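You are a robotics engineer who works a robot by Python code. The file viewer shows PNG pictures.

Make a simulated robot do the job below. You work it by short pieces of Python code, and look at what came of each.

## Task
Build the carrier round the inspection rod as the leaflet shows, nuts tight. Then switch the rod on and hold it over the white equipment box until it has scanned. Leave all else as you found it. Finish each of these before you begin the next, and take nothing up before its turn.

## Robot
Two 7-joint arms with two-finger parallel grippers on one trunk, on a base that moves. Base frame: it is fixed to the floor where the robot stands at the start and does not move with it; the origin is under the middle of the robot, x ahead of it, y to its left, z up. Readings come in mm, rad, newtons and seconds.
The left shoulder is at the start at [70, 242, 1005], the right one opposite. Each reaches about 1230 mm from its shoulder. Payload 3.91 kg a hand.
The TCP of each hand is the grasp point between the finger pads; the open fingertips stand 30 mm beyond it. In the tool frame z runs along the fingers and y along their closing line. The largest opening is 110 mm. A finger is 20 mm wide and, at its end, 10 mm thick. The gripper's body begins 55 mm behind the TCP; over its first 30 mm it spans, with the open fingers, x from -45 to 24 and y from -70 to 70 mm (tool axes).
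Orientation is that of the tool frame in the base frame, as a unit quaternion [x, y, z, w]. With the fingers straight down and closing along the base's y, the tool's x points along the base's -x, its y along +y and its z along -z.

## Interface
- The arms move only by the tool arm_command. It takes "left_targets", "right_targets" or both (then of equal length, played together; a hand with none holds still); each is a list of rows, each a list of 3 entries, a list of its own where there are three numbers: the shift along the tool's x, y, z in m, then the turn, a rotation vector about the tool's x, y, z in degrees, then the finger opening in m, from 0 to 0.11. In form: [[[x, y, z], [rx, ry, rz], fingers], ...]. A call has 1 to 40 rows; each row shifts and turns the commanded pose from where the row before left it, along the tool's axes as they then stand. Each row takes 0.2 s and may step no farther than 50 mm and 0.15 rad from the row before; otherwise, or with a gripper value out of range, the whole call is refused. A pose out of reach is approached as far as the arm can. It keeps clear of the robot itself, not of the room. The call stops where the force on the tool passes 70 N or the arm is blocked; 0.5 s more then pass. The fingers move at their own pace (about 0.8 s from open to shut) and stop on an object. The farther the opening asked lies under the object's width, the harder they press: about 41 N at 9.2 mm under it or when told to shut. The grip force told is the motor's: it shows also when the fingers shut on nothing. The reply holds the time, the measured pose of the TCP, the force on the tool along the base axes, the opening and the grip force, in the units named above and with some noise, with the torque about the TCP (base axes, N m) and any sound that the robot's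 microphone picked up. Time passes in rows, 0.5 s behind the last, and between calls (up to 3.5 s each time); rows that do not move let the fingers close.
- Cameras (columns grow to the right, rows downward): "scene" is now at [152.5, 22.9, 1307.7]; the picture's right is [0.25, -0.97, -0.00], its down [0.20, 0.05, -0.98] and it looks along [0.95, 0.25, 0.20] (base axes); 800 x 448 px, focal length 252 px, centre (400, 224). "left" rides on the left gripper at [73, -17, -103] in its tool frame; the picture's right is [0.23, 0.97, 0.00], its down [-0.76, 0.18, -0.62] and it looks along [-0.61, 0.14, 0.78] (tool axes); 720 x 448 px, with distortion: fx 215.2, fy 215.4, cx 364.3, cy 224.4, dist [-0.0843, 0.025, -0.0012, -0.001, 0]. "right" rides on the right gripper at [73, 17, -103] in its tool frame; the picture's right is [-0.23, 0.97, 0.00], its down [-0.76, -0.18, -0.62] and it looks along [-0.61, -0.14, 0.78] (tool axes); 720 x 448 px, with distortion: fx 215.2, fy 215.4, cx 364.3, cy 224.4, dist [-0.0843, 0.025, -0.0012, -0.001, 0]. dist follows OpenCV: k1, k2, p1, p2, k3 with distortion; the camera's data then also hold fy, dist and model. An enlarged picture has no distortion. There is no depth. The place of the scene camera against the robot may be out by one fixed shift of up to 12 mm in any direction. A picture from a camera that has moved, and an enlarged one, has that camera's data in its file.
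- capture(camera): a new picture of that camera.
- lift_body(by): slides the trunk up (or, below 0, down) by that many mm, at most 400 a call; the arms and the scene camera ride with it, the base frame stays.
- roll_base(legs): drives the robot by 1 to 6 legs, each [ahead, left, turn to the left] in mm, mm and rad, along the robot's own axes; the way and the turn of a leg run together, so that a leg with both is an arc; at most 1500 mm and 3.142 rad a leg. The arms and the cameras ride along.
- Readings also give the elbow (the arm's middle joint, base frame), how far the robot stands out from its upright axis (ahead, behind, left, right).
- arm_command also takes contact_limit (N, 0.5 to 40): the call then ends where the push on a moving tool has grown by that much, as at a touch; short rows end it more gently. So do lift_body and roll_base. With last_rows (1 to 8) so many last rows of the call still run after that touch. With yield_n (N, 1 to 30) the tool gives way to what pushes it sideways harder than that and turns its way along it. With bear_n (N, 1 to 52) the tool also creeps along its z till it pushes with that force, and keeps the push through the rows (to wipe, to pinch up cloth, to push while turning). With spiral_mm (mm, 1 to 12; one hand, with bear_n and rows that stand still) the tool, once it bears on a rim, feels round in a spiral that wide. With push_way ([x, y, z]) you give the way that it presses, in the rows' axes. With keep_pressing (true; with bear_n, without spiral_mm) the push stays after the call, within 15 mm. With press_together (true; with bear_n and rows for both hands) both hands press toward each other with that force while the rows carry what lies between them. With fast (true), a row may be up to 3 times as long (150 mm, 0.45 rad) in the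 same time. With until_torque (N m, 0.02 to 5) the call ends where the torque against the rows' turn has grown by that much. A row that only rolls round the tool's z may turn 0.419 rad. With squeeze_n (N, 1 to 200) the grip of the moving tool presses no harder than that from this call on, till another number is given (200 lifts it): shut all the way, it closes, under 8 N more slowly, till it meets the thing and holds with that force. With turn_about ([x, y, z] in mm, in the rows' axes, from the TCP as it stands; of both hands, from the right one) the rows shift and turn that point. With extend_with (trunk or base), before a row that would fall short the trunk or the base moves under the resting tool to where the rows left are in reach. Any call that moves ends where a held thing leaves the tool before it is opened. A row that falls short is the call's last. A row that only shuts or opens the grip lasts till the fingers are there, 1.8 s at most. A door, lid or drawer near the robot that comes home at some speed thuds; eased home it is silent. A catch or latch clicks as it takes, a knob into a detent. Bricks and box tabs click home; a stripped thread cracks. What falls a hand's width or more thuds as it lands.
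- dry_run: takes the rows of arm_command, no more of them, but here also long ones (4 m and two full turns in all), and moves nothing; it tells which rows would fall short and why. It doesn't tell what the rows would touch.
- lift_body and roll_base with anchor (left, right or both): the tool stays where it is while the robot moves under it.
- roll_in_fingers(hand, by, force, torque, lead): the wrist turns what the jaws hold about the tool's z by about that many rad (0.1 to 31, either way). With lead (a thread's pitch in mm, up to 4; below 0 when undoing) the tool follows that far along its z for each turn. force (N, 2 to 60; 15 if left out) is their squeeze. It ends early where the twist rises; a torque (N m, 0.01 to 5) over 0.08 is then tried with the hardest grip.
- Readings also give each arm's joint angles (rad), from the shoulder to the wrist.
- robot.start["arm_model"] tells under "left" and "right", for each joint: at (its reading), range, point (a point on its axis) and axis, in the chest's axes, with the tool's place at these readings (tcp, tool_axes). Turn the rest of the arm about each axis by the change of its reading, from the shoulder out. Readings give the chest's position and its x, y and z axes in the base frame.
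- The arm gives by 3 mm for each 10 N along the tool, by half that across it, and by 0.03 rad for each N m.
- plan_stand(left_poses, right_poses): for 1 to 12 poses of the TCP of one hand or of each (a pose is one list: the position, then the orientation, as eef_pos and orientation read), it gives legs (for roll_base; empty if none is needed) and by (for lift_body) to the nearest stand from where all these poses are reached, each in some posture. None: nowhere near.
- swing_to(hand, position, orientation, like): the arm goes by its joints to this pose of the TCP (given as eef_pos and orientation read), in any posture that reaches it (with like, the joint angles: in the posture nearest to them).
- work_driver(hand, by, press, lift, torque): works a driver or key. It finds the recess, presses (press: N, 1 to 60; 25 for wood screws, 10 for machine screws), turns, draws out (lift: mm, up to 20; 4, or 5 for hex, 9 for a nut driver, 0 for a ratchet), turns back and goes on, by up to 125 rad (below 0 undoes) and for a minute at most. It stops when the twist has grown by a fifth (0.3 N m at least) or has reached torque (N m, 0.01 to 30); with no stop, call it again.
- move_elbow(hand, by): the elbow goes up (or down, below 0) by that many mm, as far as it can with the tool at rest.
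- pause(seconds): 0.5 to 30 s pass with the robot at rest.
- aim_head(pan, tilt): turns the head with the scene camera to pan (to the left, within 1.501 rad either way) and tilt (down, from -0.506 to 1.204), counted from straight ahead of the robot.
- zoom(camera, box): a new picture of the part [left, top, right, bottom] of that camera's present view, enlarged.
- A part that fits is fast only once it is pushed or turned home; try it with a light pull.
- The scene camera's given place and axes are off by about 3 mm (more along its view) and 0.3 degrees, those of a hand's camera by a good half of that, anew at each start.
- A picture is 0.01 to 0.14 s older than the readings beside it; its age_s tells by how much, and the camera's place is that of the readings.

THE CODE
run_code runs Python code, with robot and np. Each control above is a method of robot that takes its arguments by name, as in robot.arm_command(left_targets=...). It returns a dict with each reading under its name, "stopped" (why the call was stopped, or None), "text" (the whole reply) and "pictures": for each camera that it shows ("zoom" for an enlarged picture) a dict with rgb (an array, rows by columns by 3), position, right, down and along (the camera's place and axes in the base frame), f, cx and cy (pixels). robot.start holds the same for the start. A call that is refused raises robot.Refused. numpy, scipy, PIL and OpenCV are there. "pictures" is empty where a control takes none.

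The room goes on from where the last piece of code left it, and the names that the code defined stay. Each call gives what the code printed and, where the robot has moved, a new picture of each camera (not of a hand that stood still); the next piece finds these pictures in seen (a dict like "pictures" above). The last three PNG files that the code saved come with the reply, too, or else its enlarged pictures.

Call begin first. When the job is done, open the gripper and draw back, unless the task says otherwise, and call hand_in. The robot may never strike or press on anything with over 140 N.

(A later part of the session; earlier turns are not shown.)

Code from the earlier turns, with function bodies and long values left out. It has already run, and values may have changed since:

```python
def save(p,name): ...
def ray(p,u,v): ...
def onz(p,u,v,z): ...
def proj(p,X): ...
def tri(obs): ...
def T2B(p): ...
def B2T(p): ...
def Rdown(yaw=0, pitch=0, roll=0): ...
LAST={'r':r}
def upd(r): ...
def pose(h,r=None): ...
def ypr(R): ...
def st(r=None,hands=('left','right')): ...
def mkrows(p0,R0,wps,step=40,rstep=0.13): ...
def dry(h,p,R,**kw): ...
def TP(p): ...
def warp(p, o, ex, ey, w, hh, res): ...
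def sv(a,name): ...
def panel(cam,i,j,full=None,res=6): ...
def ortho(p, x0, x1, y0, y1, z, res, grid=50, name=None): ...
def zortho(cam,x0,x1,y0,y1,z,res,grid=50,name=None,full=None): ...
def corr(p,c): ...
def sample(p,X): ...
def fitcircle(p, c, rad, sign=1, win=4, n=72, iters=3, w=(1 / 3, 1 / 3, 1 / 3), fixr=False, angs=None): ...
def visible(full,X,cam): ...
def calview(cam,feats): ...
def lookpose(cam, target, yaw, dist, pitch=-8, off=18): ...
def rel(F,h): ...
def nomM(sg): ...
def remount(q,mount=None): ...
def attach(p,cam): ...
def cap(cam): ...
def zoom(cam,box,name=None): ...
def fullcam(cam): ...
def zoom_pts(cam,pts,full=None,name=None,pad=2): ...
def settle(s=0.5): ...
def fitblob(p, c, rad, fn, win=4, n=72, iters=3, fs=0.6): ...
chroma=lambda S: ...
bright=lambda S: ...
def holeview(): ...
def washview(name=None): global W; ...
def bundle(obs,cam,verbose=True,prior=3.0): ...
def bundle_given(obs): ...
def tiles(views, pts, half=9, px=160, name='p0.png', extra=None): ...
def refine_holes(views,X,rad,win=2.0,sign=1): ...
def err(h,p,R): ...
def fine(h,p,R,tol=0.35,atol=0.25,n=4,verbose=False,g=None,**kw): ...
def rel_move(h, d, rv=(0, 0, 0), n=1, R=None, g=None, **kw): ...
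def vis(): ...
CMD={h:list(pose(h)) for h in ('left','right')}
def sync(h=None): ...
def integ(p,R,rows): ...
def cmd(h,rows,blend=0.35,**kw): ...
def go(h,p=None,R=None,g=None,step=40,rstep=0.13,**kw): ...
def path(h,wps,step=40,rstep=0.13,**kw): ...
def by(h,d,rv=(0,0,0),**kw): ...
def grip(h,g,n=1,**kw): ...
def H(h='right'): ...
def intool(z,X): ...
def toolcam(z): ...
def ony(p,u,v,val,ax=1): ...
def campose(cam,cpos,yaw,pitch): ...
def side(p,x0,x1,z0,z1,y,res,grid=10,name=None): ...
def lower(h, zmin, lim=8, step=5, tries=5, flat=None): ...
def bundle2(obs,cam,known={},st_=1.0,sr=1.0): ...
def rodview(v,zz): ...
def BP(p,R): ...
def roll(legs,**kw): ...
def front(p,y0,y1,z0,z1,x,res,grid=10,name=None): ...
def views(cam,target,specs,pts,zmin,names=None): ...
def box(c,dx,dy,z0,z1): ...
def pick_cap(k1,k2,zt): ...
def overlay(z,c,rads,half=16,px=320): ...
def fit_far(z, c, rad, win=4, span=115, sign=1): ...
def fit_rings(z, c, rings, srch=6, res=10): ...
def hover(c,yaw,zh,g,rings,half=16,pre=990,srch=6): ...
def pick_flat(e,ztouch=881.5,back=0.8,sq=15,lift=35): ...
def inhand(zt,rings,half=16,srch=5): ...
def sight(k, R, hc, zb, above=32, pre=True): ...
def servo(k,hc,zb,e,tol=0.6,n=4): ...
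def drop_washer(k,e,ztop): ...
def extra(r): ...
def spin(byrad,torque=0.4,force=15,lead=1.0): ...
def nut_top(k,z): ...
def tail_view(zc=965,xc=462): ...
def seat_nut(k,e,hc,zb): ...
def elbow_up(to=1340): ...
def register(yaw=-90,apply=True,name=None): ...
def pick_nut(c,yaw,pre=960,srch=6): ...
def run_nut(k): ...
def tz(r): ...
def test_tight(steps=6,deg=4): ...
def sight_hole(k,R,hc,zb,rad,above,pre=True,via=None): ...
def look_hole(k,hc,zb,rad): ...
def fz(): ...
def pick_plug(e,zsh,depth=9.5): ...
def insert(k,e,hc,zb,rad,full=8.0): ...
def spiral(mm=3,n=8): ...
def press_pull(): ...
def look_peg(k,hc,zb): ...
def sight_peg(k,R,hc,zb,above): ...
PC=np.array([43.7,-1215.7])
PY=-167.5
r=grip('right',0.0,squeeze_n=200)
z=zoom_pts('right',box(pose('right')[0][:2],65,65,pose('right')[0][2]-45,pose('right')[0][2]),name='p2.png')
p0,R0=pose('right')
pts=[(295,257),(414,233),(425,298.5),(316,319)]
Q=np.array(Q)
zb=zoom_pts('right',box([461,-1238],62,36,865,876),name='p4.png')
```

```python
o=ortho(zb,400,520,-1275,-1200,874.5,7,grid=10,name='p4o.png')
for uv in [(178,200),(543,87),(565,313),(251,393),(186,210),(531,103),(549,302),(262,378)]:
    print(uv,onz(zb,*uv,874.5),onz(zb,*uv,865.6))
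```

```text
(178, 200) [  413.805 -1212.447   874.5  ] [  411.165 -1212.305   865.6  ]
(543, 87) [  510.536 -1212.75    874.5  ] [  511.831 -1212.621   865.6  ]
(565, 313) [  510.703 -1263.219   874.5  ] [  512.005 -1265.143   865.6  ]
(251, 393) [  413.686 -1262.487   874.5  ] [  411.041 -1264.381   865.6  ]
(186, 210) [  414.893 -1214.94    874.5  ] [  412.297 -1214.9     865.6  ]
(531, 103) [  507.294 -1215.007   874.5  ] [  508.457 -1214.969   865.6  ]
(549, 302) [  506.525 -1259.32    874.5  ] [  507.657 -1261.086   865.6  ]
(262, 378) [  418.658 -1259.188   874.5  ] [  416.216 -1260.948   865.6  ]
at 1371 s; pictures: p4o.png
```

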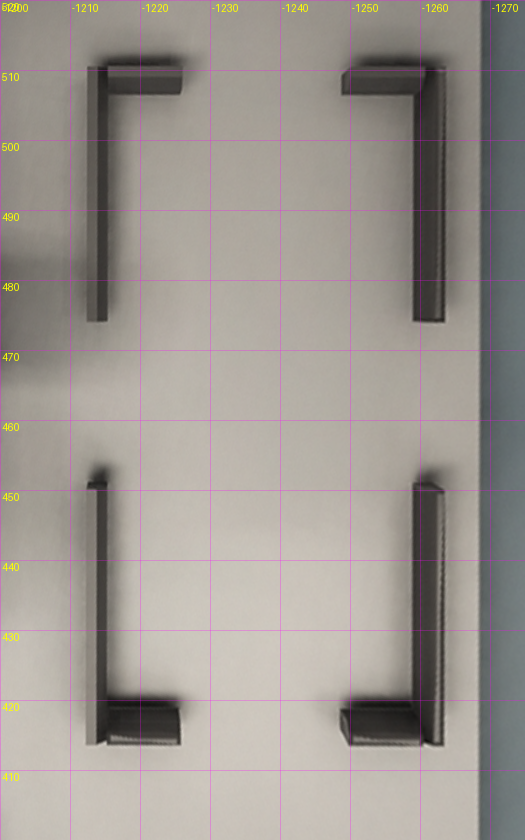

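```python
path('right',[([461.5,-1245,985],Rdown(-90)),([461.5,-1238.6,950],Rdown(-90))],step=20)
go('right',[461.5,-1238.6,926],Rdown(-90),step=8,contact_limit=6)
settle(0.5); st()
p0,R0=pose('right')
print('pack centre', p0+R0@np.array([0.6,0.3,44.1]))
zb=zoom_pts('right',box([461,-1238],62,36,865,915),name='p5.png')
```

```text
t 1374.2 stopped: None baseT [-499.9 -744.6] -0.007 trunk [-700.0, 240.0]
  left [ -29.9  -59.7 1150.8] ypr [ 0.1 -0.2 -0.3] F [-0.1  0.1  0. ] T [-0.02  0.01 -0.02] gap 110.2 g 0.1 q [ 1.89  1.82 -1.64  2.07 -1.52  1.81 -2.88]
  right [  460.4 -1238.3   927.6] ypr [-89.7  -0.1   0.1] F [ 0.2  0.5 -2.6] T [-0.    0.04  0.01] gap 89.3 g 40.4 q [ 1.39  0.79 -1.5   1.1  -1.66  1.45 -1.28]
pack centre [  460.8   -1237.574   883.502]
at 1374 s; pictures: scene, right, p5.png
```

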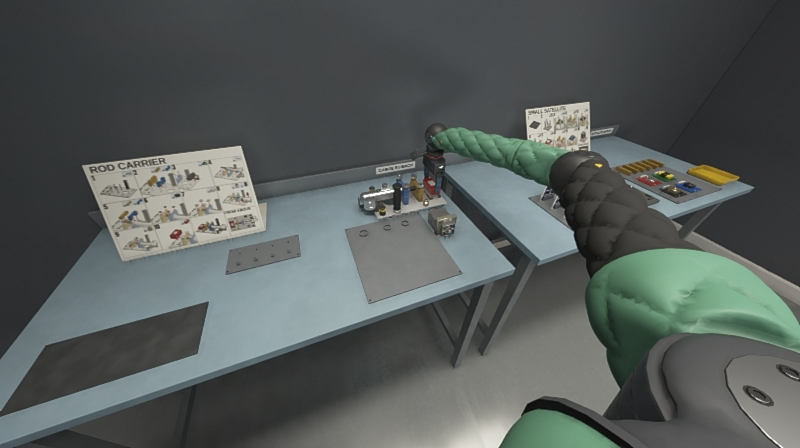

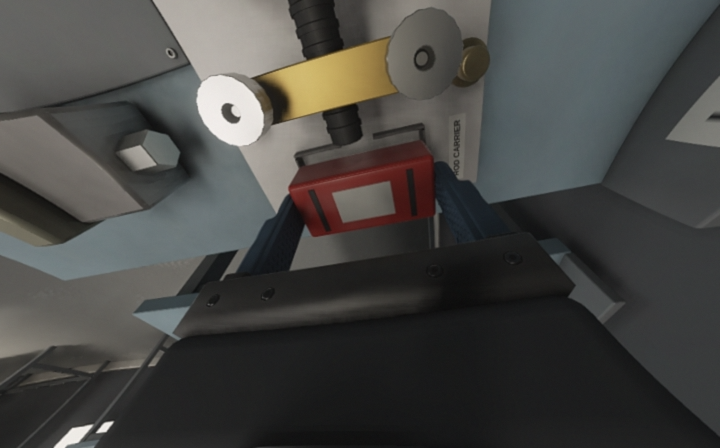

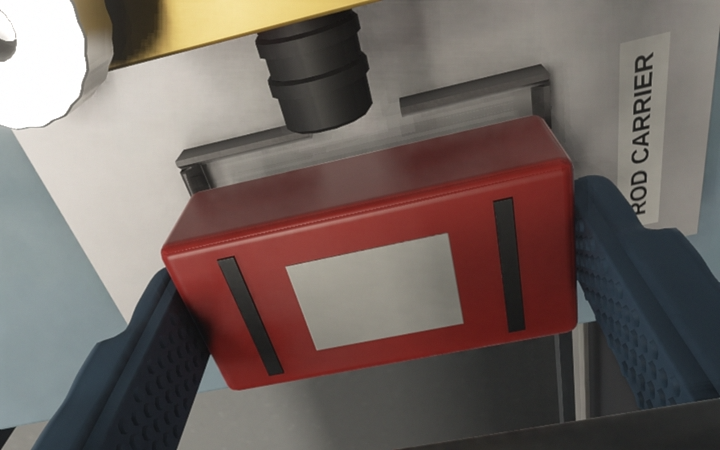

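```python
for uv in [(183,151),(543,65)]:
    print('br',uv,onz(zb,*uv,874.5))
Q=np.array([onz(zb,u,v,p0[2]-11.0) for u,v in [(286,266),(449,233),(463,324),(317,350)]]); print(Q,Q.mean(0))
for uv in [(195,191),(538,115)]:
    print('pk',uv,onz(zb,*uv,p0[2]-43.1))
o=ortho(zb,400,520,-1250,-1195,874.5,7,grid=10,name='p5o.png')
```

```text
br (183, 151) [  415.099 -1208.87    874.5  ]
br (543, 65) [  507.954 -1209.114   874.5  ]
[[  443.058 -1225.555   916.6  ]
 [  478.696 -1225.726   916.6  ]
 [  478.304 -1249.578   916.6  ]
 [  442.984 -1249.303   916.6  ]] [  460.76  -1237.541   916.6  ]
pk (195, 191) [  417.734 -1216.338   884.5  ]
pk (538, 115) [  504.207 -1217.082   884.5  ]
at 1374 s; pictures: p5o.png
```

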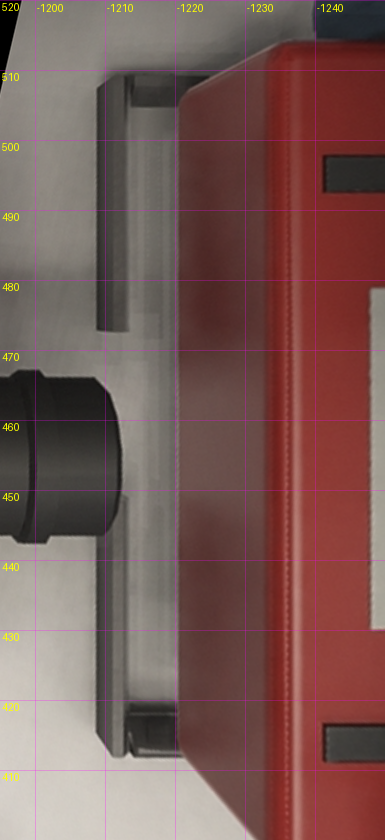

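```python
by('right',[0,0.4,0],step=5)
r=by('right',[0,0,-22],step=2,contact_limit=6); print(r['stopped']); print(extra(r))
settle(0.5); st()
p0,R0=pose('right'); print('pack bottom', p0+R0@np.array([0.6,0.3,44.1]))
```

```text
> heard: snap
  > stopped in row 11 (right hand): the force on the tool changed by as much as was asked; the commanded pose now lies on the row's line, as far along as the tool got
STOP: stopped in row 11 (right hand): the force on the tool changed by as much as was asked; the commanded pose now lies on the row's line, as far along as the tool got
stopped in row 11 (right hand): the force on the tool changed by as much as was asked; the commanded pose now lies on the row's line, as far along as the tool got
  > right joints allow a turn about the tool's z of: [4.189, -1.571]
  > heard: snap
  > stopped in row 11 (right hand): the force on the tool changed by as much as was asked; the commanded pose now lies on the row's line, as far along as the tool got
None
t 1377.7 stopped: None baseT [-499.9 -744.6] -0.007 trunk [-701.0, 239.0]
  left [ -30.3  -59.3 1150.7] ypr [ 0.1 -0.2 -0.3] F [-0.2  0.8  0.3] T [-0.01  0.01 -0.03] gap 110.2 g 0.1 q [ 1.89  1.82 -1.64  2.07 -1.52  1.81 -2.88]
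  right [  461.4 -1236.    908.8] ypr [-89.9  -0.2   0. ] F [-5.5  6.7 -1.7] T [ 0.04 -0.13 -0.06] gap 89.3 g 41.1 q [ 1.37  0.78 -1.5   1.08 -1.66  1.43 -1.28]
pack bottom [  461.756 -1235.205   864.703]
at 1378 s; pictures: scene, right
```

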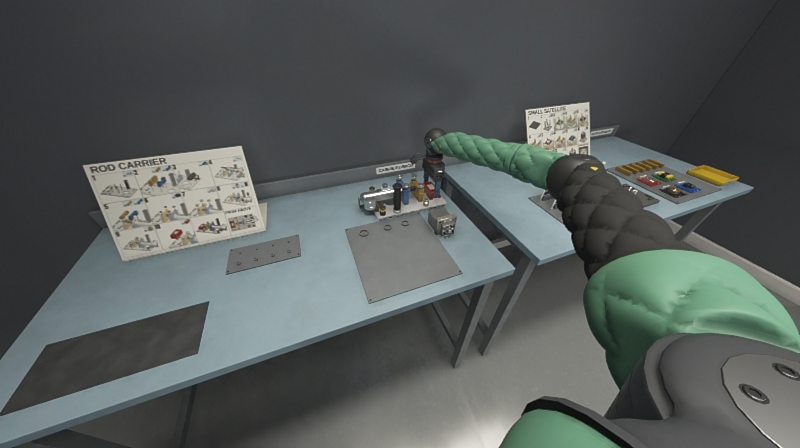

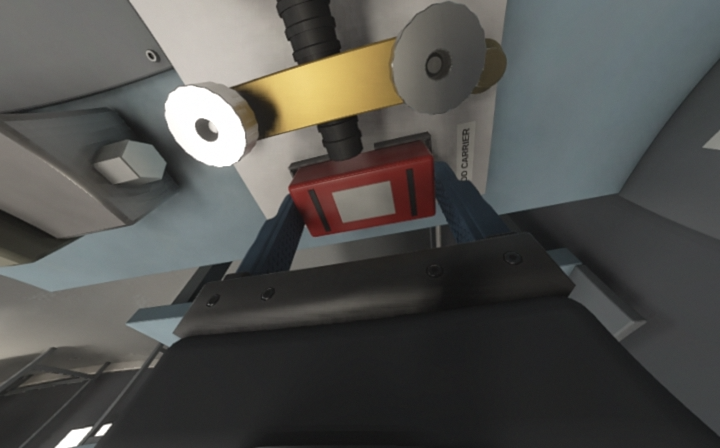

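```python
r=by('right',[0,0,-10],step=1,contact_limit=15); settle(0.5); st()
r=by('right',[0,0,7],step=2); settle(0.5); st()
r=by('right',[0,0,3],step=1,contact_limit=6); settle(0.5); st()
zb=zoom_pts('right',box([461,-1238],62,36,865,905),name='p6.png')
```

```text
> stopped in row 8 (right hand): the force on the tool changed by as much as was asked; the commanded pose now lies on the row's line, as far along as the tool got
STOP: stopped in row 8 (right hand): the force on the tool changed by as much as was asked; the commanded pose now lies on the row's line, as far along as the tool got
t 1380.4 stopped: None baseT [-499.8 -744.6] -0.007 trunk [-701.0, 239.0]
  left [ -30.   -59.6 1150.9] ypr [ 0.1 -0.2 -0.3] F [ 0.5 -0.1 -0.6] T [ 0.01  0.02 -0.01] gap 110.2 g 0.1 q [ 1.89  1.82 -1.64  2.07 -1.52  1.81 -2.88]
  right [  461.4 -1236.1   908.8] ypr [-89.9  -0.2   0. ] F [-2.3  4.6  1.6] T [ 0.02 -0.05  0.01] gap 89.3 g 41.1 q [ 1.37  0.78 -1.5   1.08 -1.66  1.43 -1.28]
  > heard: pop
t 1382.1 stopped: None baseT [-499.9 -744.6] -0.007 trunk [-701.0, 239.0]
  left [ -30.   -59.6 1150.8] ypr [ 0.1 -0.2 -0.3] F [ 0.5 -0.9 -0.2] T [ 0.02 -0.04  0.02] gap 110.2 g 0.0 q [ 1.89  1.82 -1.64  2.07 -1.52  1.81 -2.88]
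  right [  463.  -1238.8   914.8] ypr [-89.7  -0.4  -0.1] F [-1.4  3.  -2.1] T [0.15 0.11 0.04] gap 89.3 g 40.8 q [ 1.37  0.78 -1.5   1.08 -1.66  1.44 -1.29]
t 1383.7 stopped: None baseT [-499.9 -744.6] -0.007 trunk [-701.0, 239.0]
  left [ -29.9  -59.7 1150.8] ypr [ 0.1 -0.2 -0.3] F [-0.2  0.   0.3] T [-0.02  0.    0.03] gap 110.2 g 0.0 q [ 1.89  1.82 -1.64  2.07 -1.52  1.81 -2.88]
  right [  462.6 -1238.8   920.2] ypr [-89.9  -0.1   0. ] F [ 0.2  0.3 -1.9] T [-0.02 -0.04  0.01] gap 89.3 g 41.3 q [ 1.38  0.78 -1.5   1.08 -1.66  1.44 -1.28]
at 1384 s; pictures: scene, right, p6.png
```

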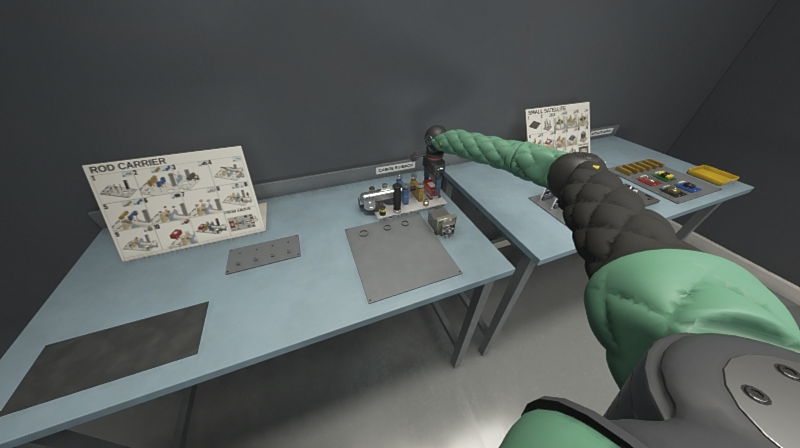

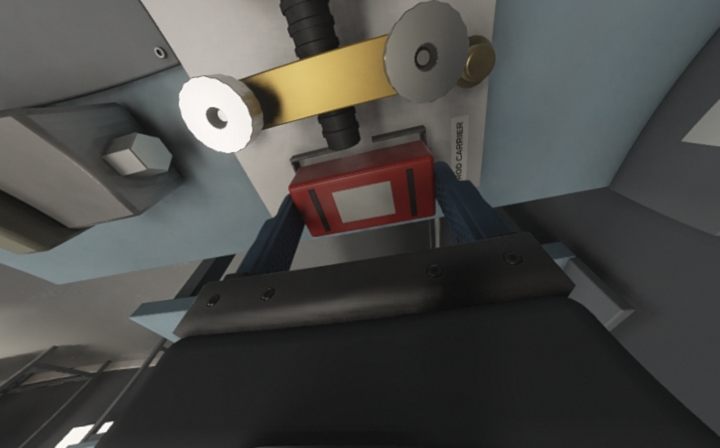

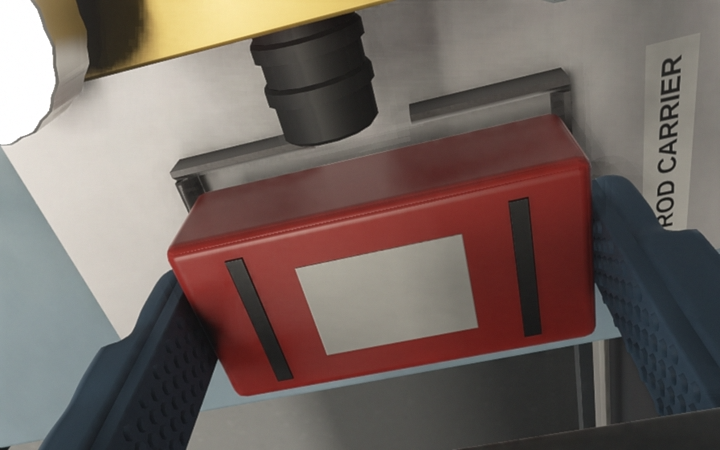

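```python
p0,R0=pose('right')
b=np.array([onz(zb,*uv,865.6) for uv in [(178,162),(562,67)]]); print(b)
cen=np.array([b[:,0].mean(), b[:,1].mean()-3-22.75]); print('bracket centre',cen)
Q=np.array([onz(zb,u,v,p0[2]-11.0) for u,v in [(295,267),(462,234),(477,327),(327,355)]]); print(Q.mean(0), CMD['right'][0] if isinstance(CMD['right'],(list,tuple)) else CMD['right'])
```

```text
[[  412.246 -1211.918   865.6  ]
 [  510.748 -1211.395   865.6  ]]
bracket centre [  461.497 -1237.407]
[  462.751 -1237.875   909.2  ] [  462.132 -1237.76    919.062]
at 1384 s; pictures: none, as the robot has not moved
```

```python
by('right',[-1.2,0.7,0],step=5)
r=by('right',[0,0,-14],step=2,contact_limit=8)
settle(0.5); st()
p0,R0=pose('right'); print('pack bottom', p0+R0@np.array([0.6,0.3,44.1]), CMD['right'][0])
```

```text
> heard: snap
  > stopped in row 7 (right hand): the force on the tool changed by as much as was asked; the commanded pose now lies on the row's line, as far along as the tool got
STOP: stopped in row 7 (right hand): the force on the tool changed by as much as was asked; the commanded pose now lies on the row's line, as far along as the tool got
t 1387.0 stopped: None baseT [-499.8 -744.6] -0.007 trunk [-701.0, 239.0]
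  left [ -29.6  -59.5 1150.6] ypr [ 0.1 -0.2 -0.3] F [-0.2 -0.4  0. ] T [ 0.01 -0.03 -0.03] gap 110.2 g 0.1 q [ 1.89  1.82 -1.64  2.07 -1.52  1.81 -2.88]
  right [  462.7 -1237.1   910.1] ypr [-89.9  -0.2  -0.1] F [ 6.9  3.1 -1.2] T [ 0.1  -0.02 -0.03] gap 89.3 g 40.8 q [ 1.37  0.78 -1.5   1.09 -1.66  1.43 -1.28]
pack bottom [  462.924 -1236.29    866.002] [  462.701 -1237.073   910.1  ]
at 1387 s; pictures: scene, right
```

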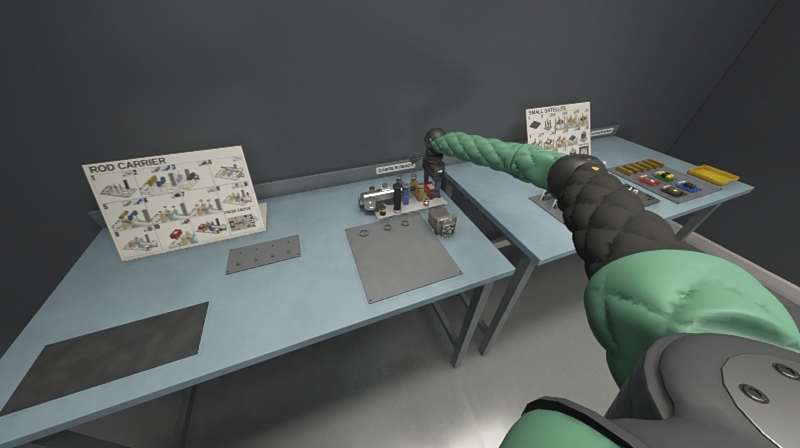

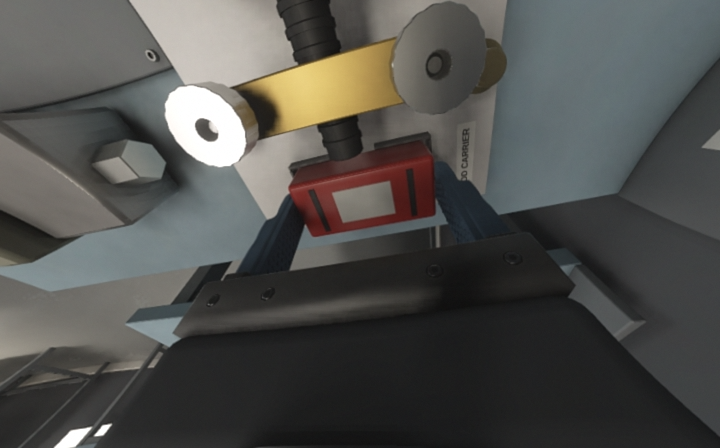

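```python
r=by('right',[0,0,-4],step=1); settle(0.5); st()
r=by('right',[0,0,3.5],step=1); settle(0.5); st()
grip('right',0.108); settle(0.5); st()
by('right',[0,0,45],step=10,contact_limit=8)
go('right',[461,-1270,1030],Rdown(-90),g=0.11); settle(0.6); st()
zb=zoom_pts('right',box([461,-1225],75,50,865,915),name='p7.png')
```

```text
t 1388.6 stopped: None baseT [-499.9 -744.6] -0.007 trunk [-701.0, 239.0]
  left [ -30.1  -59.5 1150.6] ypr [ 0.1 -0.2 -0.3] F [0.2 0.4 0.2] T [-0.03 -0.04  0.01] gap 110.2 g 0.0 q [ 1.89  1.82 -1.64  2.07 -1.52  1.81 -2.87]
  right [  462.7 -1237.2   910.1] ypr [-89.9  -0.2  -0.1] F [0.1 3.1 8.4] T [-0.05  0.03  0.03] gap 89.3 g 40.5 q [ 1.36  0.78 -1.5   1.08 -1.66  1.43 -1.28]
t 1390.0 stopped: None baseT [-499.8 -744.6] -0.009 trunk [-701.0, 239.0]
  left [ -29.9  -59.6 1150.8] ypr [ 0.1 -0.2 -0.3] F [-0.7 -0.1  0.1] T [-0.02  0.    0.  ] gap 110.2 g 0.0 q [ 1.89  1.82 -1.64  2.07 -1.52  1.81 -2.88]
  right [  462.7 -1237.2   910.1] ypr [-89.9  -0.2  -0.1] F [ 2.   3.5 -0.1] T [-0.   -0.02  0.05] gap 89.3 g 41.1 q [ 1.36  0.78 -1.5   1.08 -1.66  1.43 -1.28]
t 1391.9 stopped: None baseT [-499.9 -744.6] -0.007 trunk [-701.0, 239.0]
  left [ -30.   -59.6 1150.8] ypr [ 0.1 -0.2 -0.3] F [ 1.2 -0.8 -0.4] T [ 0.01  0.02 -0.01] gap 110.2 g 0.0 q [ 1.89  1.82 -1.64  2.07 -1.52  1.81 -2.88]
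  right [  461.6 -1236.3   910.7] ypr [-89.9  -0.2  -0.1] F [-1.3  0.7  0.3] T [-0.01 -0.02  0.02] gap 108.5 g 0.0 q [ 1.37  0.78 -1.5   1.08 -1.66  1.43 -1.28]
t 1396.6 stopped: None baseT [-499.9 -744.6] -0.007 trunk [-701.0, 239.0]
  left [ -30.   -59.6 1150.8] ypr [ 0.1 -0.2 -0.3] F [ 0.1  0.1 -0.3] T [ 0.04  0.   -0.01] gap 110.2 g 0.1 q [ 1.89  1.82 -1.64  2.07 -1.52  1.81 -2.88]
  right [  458.4 -1272.1  1028. ] ypr [-90.2  -0.1   0. ] F [-0.7  0.  -0.1] T [-0.02  0.    0.  ] gap 108.5 g 0.2 q [ 1.48  0.83 -1.46  1.1  -1.64  1.57 -1.31]
at 1397 s; pictures: scene, right, p7.png
```

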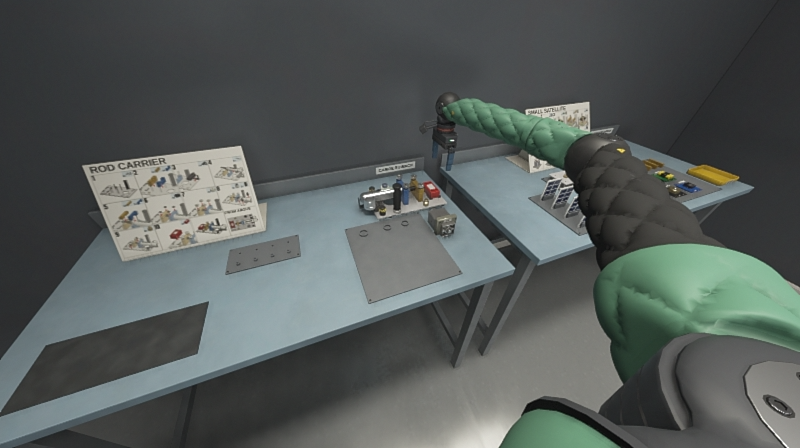

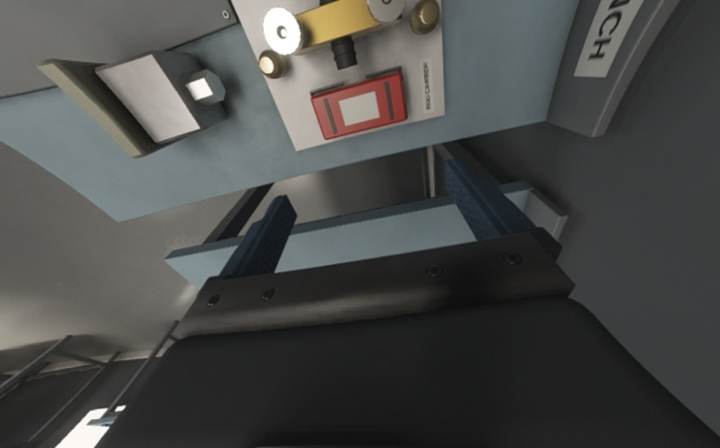

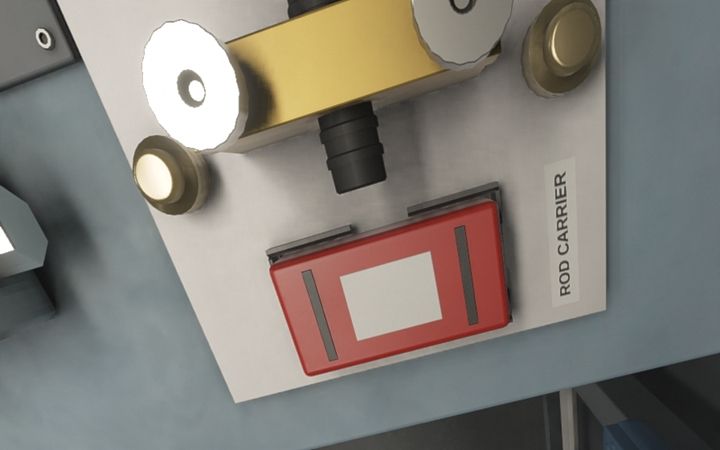

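```python
go('right',[420,-1120,1150],Rdown(-90)); 
go('right',[420,-1110,1170],Rdown(-150)); go('right',[410,-1110,1170],Rdown(-180)); settle(0.6); st()
zb=zoom_pts('right',box([461,-1095],110,190,865,960),name='all.png')
o=ortho(zb,340,590,-1290,-900,890,2.2,grid=50,name='allo.png')
pics=[]
for pan in (1.5,):
    robot.aim_head(pan=pan,tilt=0.25)
    pics.append(cap('scene'))
save(pics[0],'look1.png')
```

```text
t 1402.8 stopped: None baseT [-499.9 -744.6] -0.007 trunk [-702.0, 238.0]
  left [ -30.9  -60.4 1150.4] ypr [ 0.1 -0.2 -0.3] F [ 0.2 -0.   0. ] T [ 0.    0.02 -0.01] gap 110.2 g 0.1 q [ 1.9   1.82 -1.65  2.07 -1.52  1.81 -2.88]
  right [  409.7 -1110.5  1169.5] ypr [-179.9   -0.1    0.2] F [-0.2  0.  -0.3] T [-0.04 -0.02 -0.04] gap 108.5 g 0.2 q [ 1.61  0.8  -1.43  1.4  -1.58  1.74  0.59]
at 1405 s; pictures: scene, right, all.png, allo.png, look1.png
```

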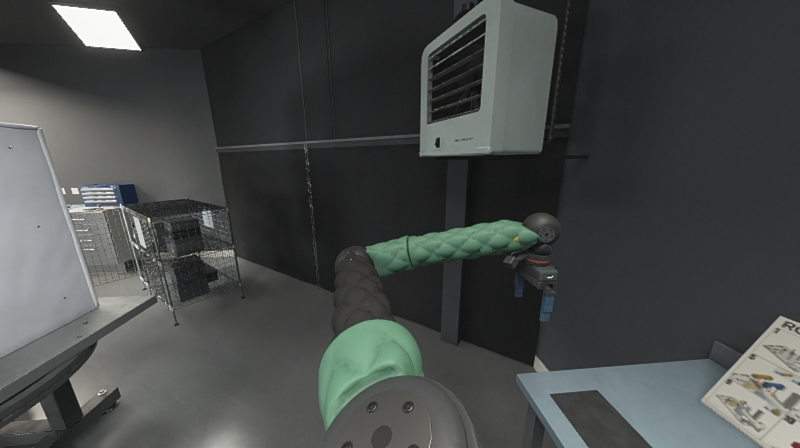

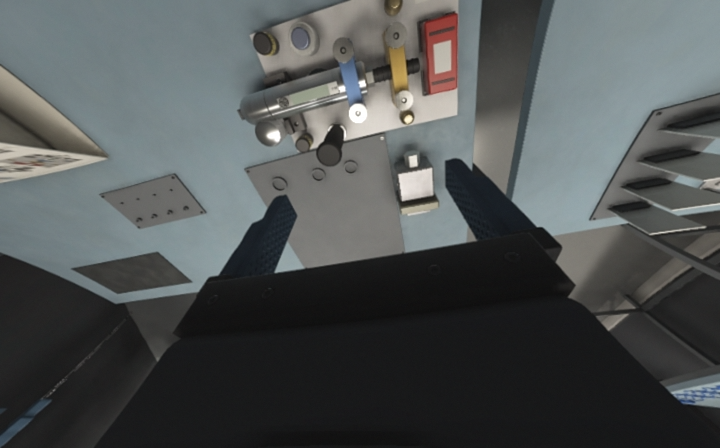

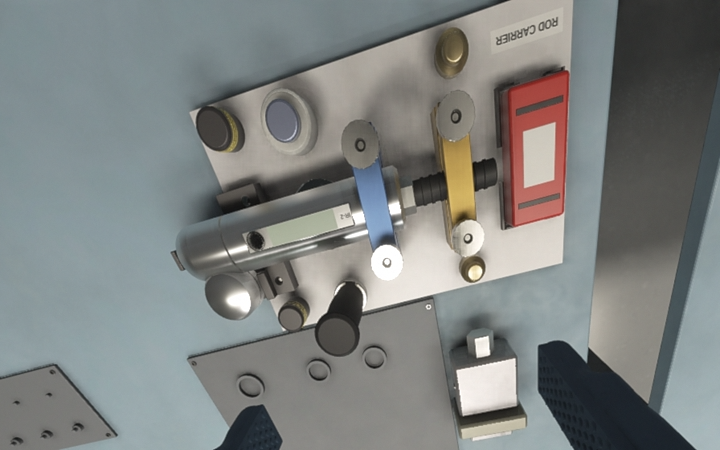

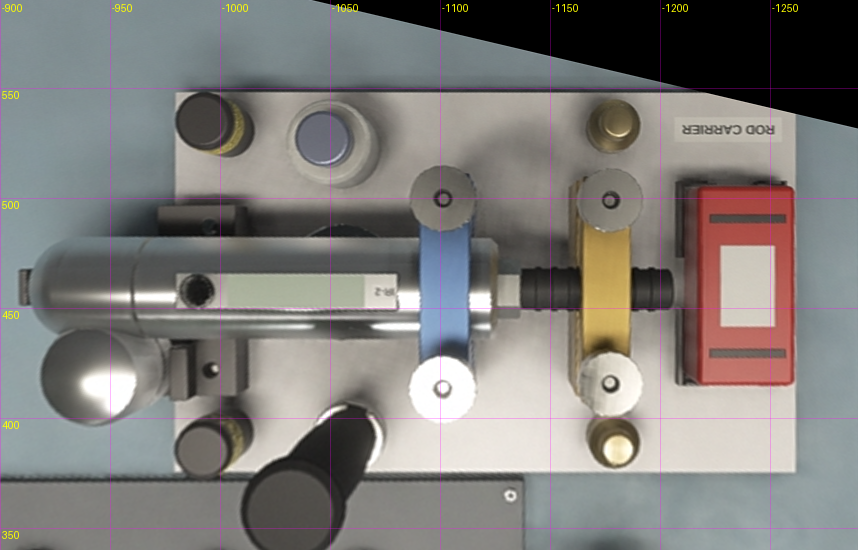

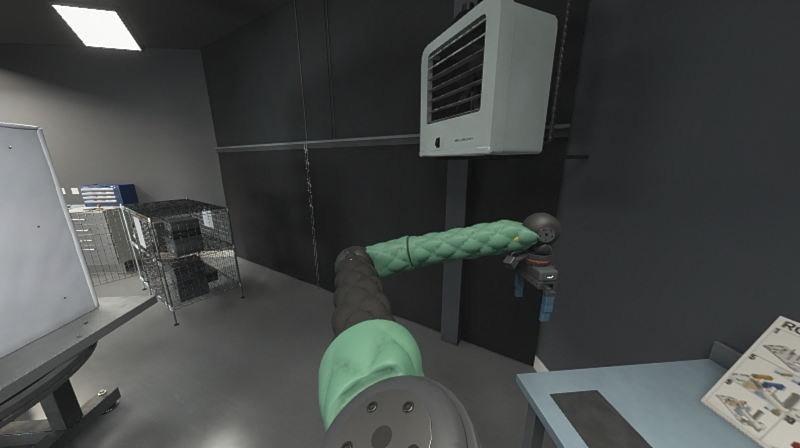

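```python
save(robot.start['pictures']['scene'],'start.png')
robot.aim_head(pan=-1.5,tilt=0.25); save(cap('scene'),'look2.png')
print(robot.start['text'][:1500])
```

```text
time: 0.0
left_eef_pos: [837.8, 261.7, 1330.2]
left_orientation: [0.0, 1.0, 0.001, -0.001]
left_ft_force: [0.1, -0.4, 0.3]
left_wrist_torque: [-0.02, 0.01, 0.03]
left_finger_gap: 110.2
left_grasp_force: 0.0
left_joint angles: [2.239, 0.559, -1.695, 1.127, -1.145, 2.011, -2.512]
left_elbow: [448.5, 499.0, 1298.2]
right_eef_pos: [563.7, -307.2, 1380.8]
right_orientation: [0.001, 1.0, 0.0, 0.0]
right_ft_force: [-0.2, -0.1, -0.3]
right_wrist_torque: [-0.02, -0.02, 0.0]
right_finger_gap: 110.0
right_grasp_force: 0.0
right_joint angles: [2.669, 0.86, -1.888, 1.681, -0.801, 2.014, -2.257]
right_elbow: [253.7, -629.0, 1336.0]
trunk travel left (down, up): [-450.0, 490.0]
robot x, y, heading: [-0.6, 1.9, -0.003]
stands out: [906.0, 270.0, 584.0, 724.0]
chest position: [8.7, -0.3, 1004.6]
chest axes: [[1.0, 0.0, -0.0085], [0.0, 1.0, 0.0008], [0.0085, -0.0008, 1.0]]
head pan, tilt: [0.257, -0.213]
at 1408 s; pictures: scene, start.png, look2.png
```

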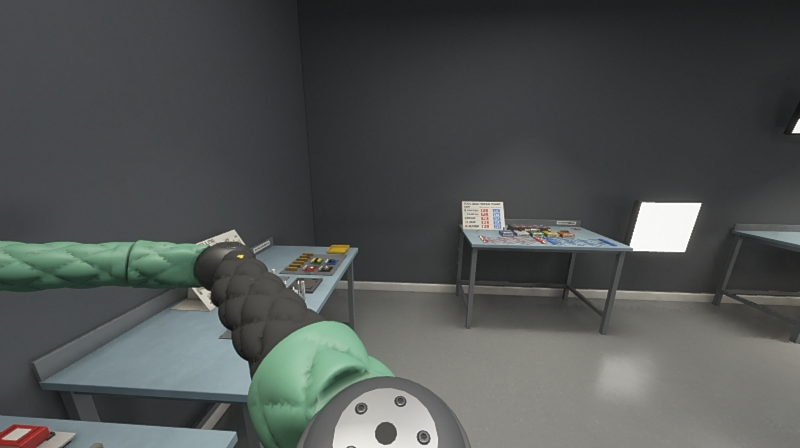

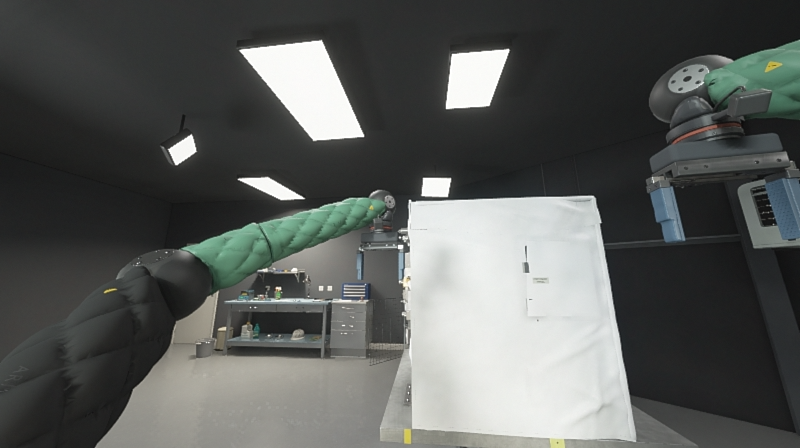

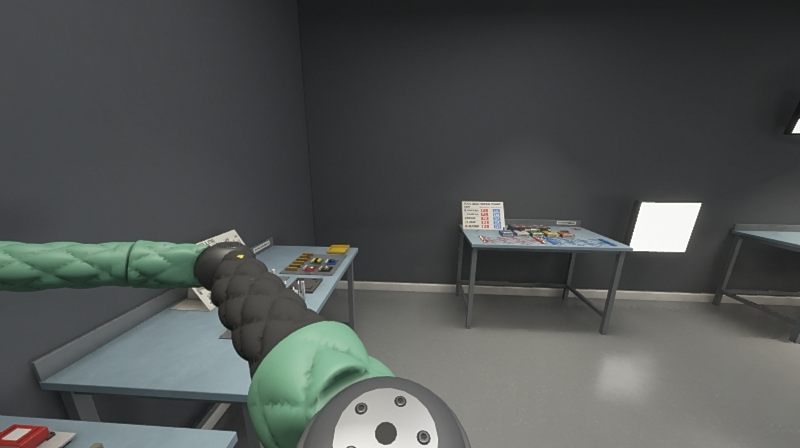

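```python
robot.aim_head(pan=0,tilt=0.4)
path('right',[([250,-1100,1170],Rdown(-130)),([50,-1020,1170],Rdown(-60))])
go('left',[50,-470,1170],Rdown(40))
settle(0.5); st()
r=LAST['r']
for k in r:
    if k not in('text','pictures'): print(k, r[k])
```

```text
t 1418.0 stopped: None baseT [-499.9 -744.6] -0.007 trunk [-702.0, 238.0]
  left [  50.7 -470.5 1169.8] ypr [39.8  0.1 -0.1] F [-0.3  0.2  0. ] T [0.01 0.03 0.03] gap 110.2 g 0.0 q [ 1.88  1.16 -1.67  2.33 -1.36  1.62 -1.27]
  right [   48.8 -1021.1  1168.6] ypr [-60.2   0.3   0.1] F [-0.3 -1.1 -1.1] T [ 0.02 -0.02  0.01] gap 108.5 g 0.1 q [ 1.57  1.13 -1.32  2.33 -1.41  1.75 -0.89]
stopped None
time 1418.0
left_eef_pos [1631.6, -2798.6, 1169.8]
left_orientation [0.358, 0.934, -0.001, 0.001]
left_ft_force [0.2, 0.3, 0.0]
left_mean force [0.27, -0.01, -0.31]
left_wrist_torque [0.03, -0.01, 0.03]
left_finger_gap 110.2
left_grasp_force 0.0
left_joint angles [1.881, 1.161, -1.669, 2.332, -1.361, 1.618, -1.267]
left_elbow [2036.9, -2503.3, 1331.0]
right_eef_pos [1086.4, -2875.6, 1168.6]
right_orientation [0.946, 0.326, -0.002, 0.002]
right_ft_force [-1.1, 0.1, -1.1]
right_mean force [-0.2, 0.05, -0.27]
right_wrist_torque [-0.02, -0.02, 0.01]
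right_finger_gap 108.5
right_grasp_force 0.1
right_joint angles [1.573, 1.133, -1.321, 2.328, -1.408, 1.749, -0.887]
right_elbow [614.5, -2722.6, 1267.5]
trunk travel left (down, up) [-702.0, 238.0]
robot x, y, heading [1281.5, -2293.0, -1.434]
stands out [614.0, 270.0, 804.0, 800.0]
chest position [1282.1, -2303.8, 1257.0]
chest axes [[0.1366, -0.9906, -0.0074], [0.9906, 0.1366, 0.0], [0.001, -0.0073, 1.0]]
head pan, tilt [0.0, 0.401]
at 1418 s; pictures: scene, right, left
```

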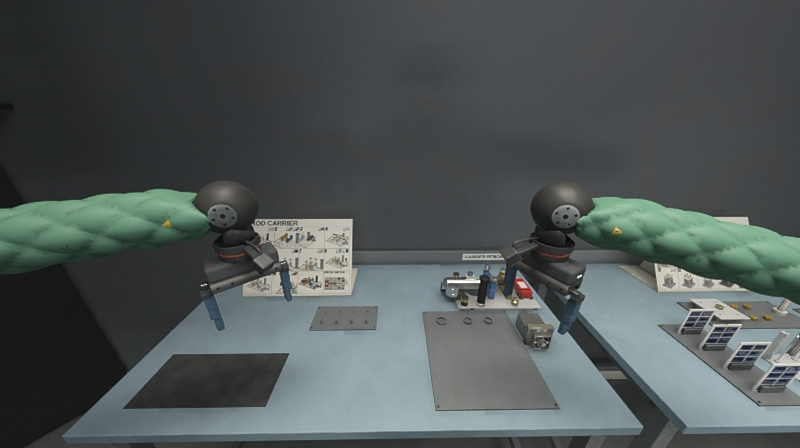

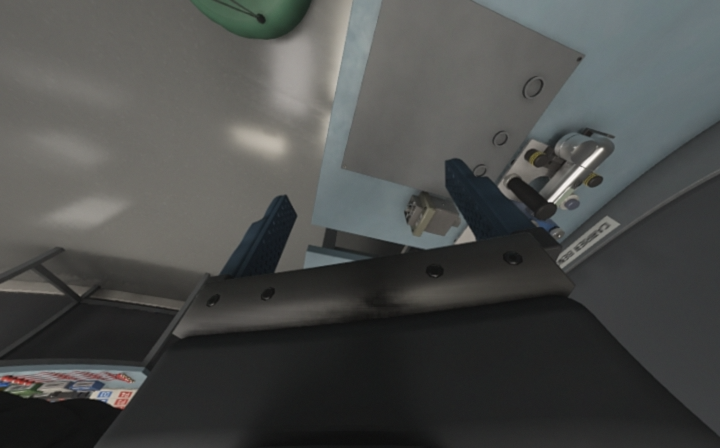

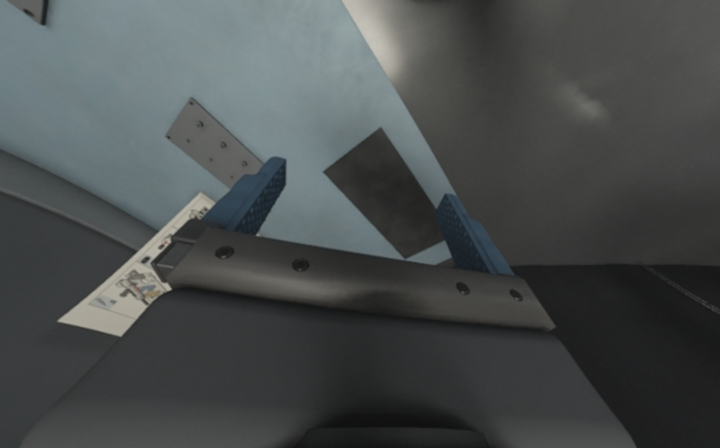

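```python
def rb(legs,**kw):
    r=robot.roll_base(legs=legs,**kw); LAST['r']=r
    print('stopped',r['stopped'],r['robot x, y, heading'],r['stands out']); extra(r); 
    return r
rb([[-350,0,0],[0,-1100,0],[0,0,1.5],[0,0,0.8]])
robot.aim_head(pan=0,tilt=0.25); save(cap('scene'),'l1.png')
robot.aim_head(pan=1.2,tilt=0.25); save(cap('scene'),'l2.png')
```

```text
stopped None [153.3, -2099.1, 0.864] [614.0, 270.0, 805.0, 798.0]
at 1435 s; pictures: scene, right, left, l1.png, l2.png
```

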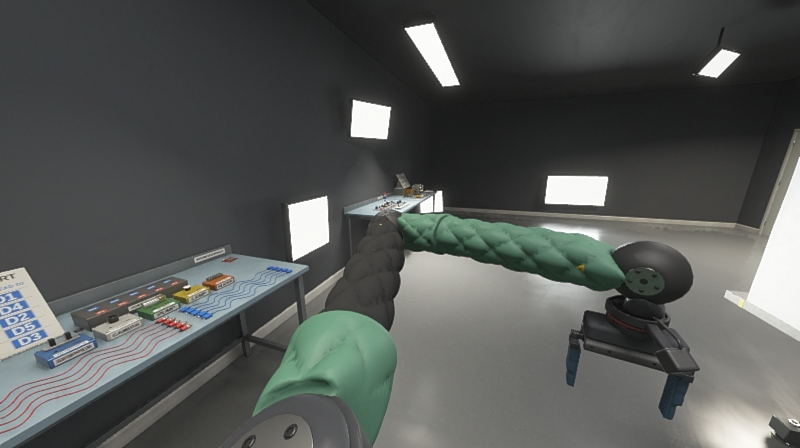

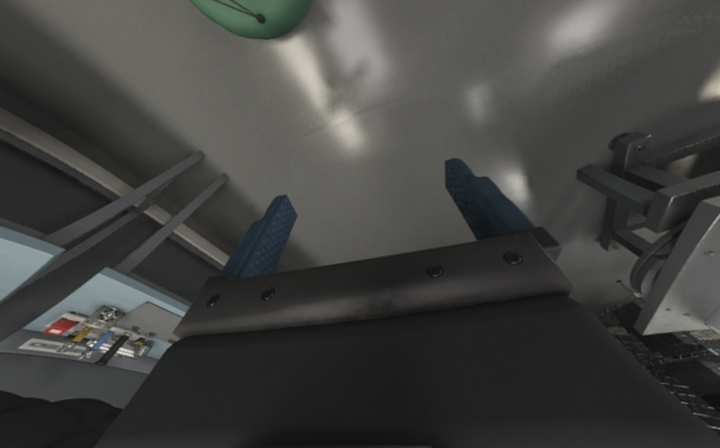

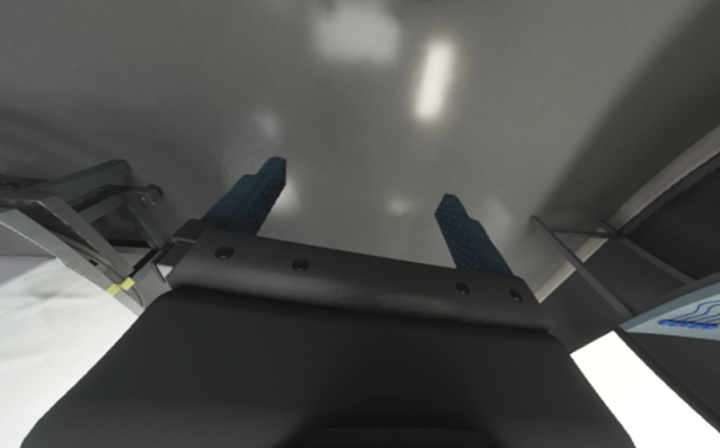

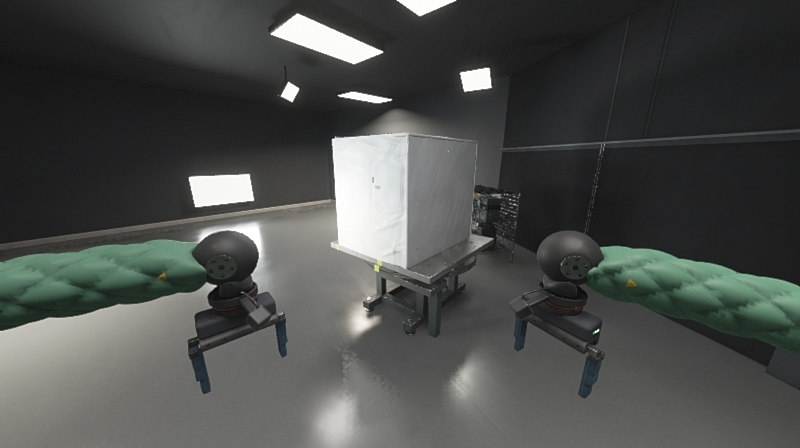

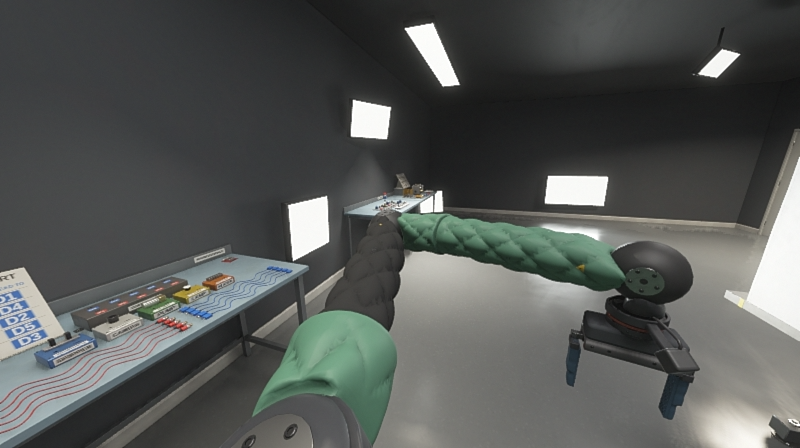

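```python
zoom('scene',[0,230,320,410],name='w1.png')
zoom('scene',[340,165,460,232],name='w2.png')
zoom('scene',[70,290,200,362],name='w3.png')
```

```text
at 1435 s; pictures: w1.png, w2.png, w3.png
```

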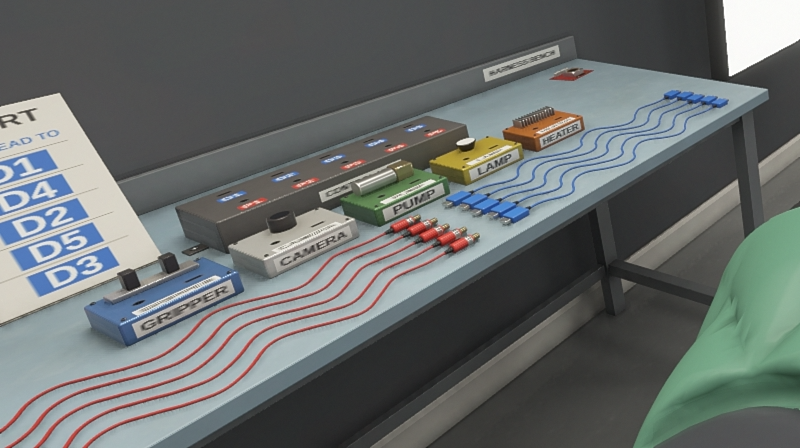

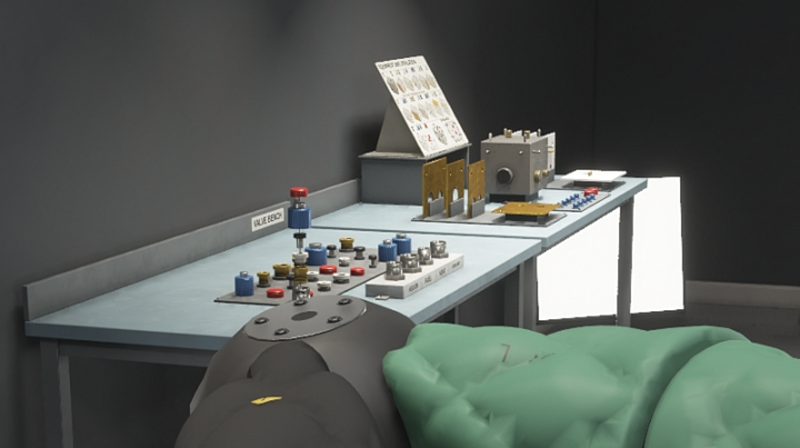

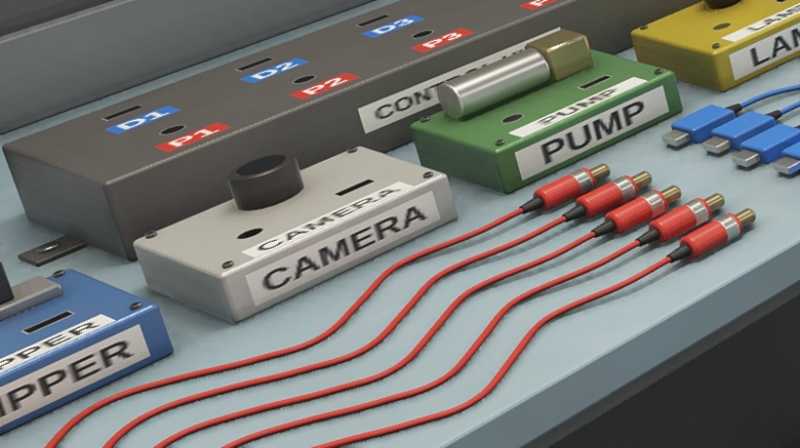

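```python
robot.aim_head(pan=0,tilt=0.3)
rb([[0,0,0.707],[1500,0,0],[1500,0,0],[600,0,0]])
robot.aim_head(pan=0,tilt=0.25); save(cap('scene'),'l1.png')
robot.aim_head(pan=1.3,tilt=0.25); save(cap('scene'),'l2.png')
robot.aim_head(pan=-1.5,tilt=0.25); save(cap('scene'),'l3.png')
```

```text
stopped None [145.2, 1514.1, 1.562] [615.0, 270.0, 804.0, 800.0]
at 1475 s; pictures: scene, right, left, l1.png, l2.png, l3.png
```

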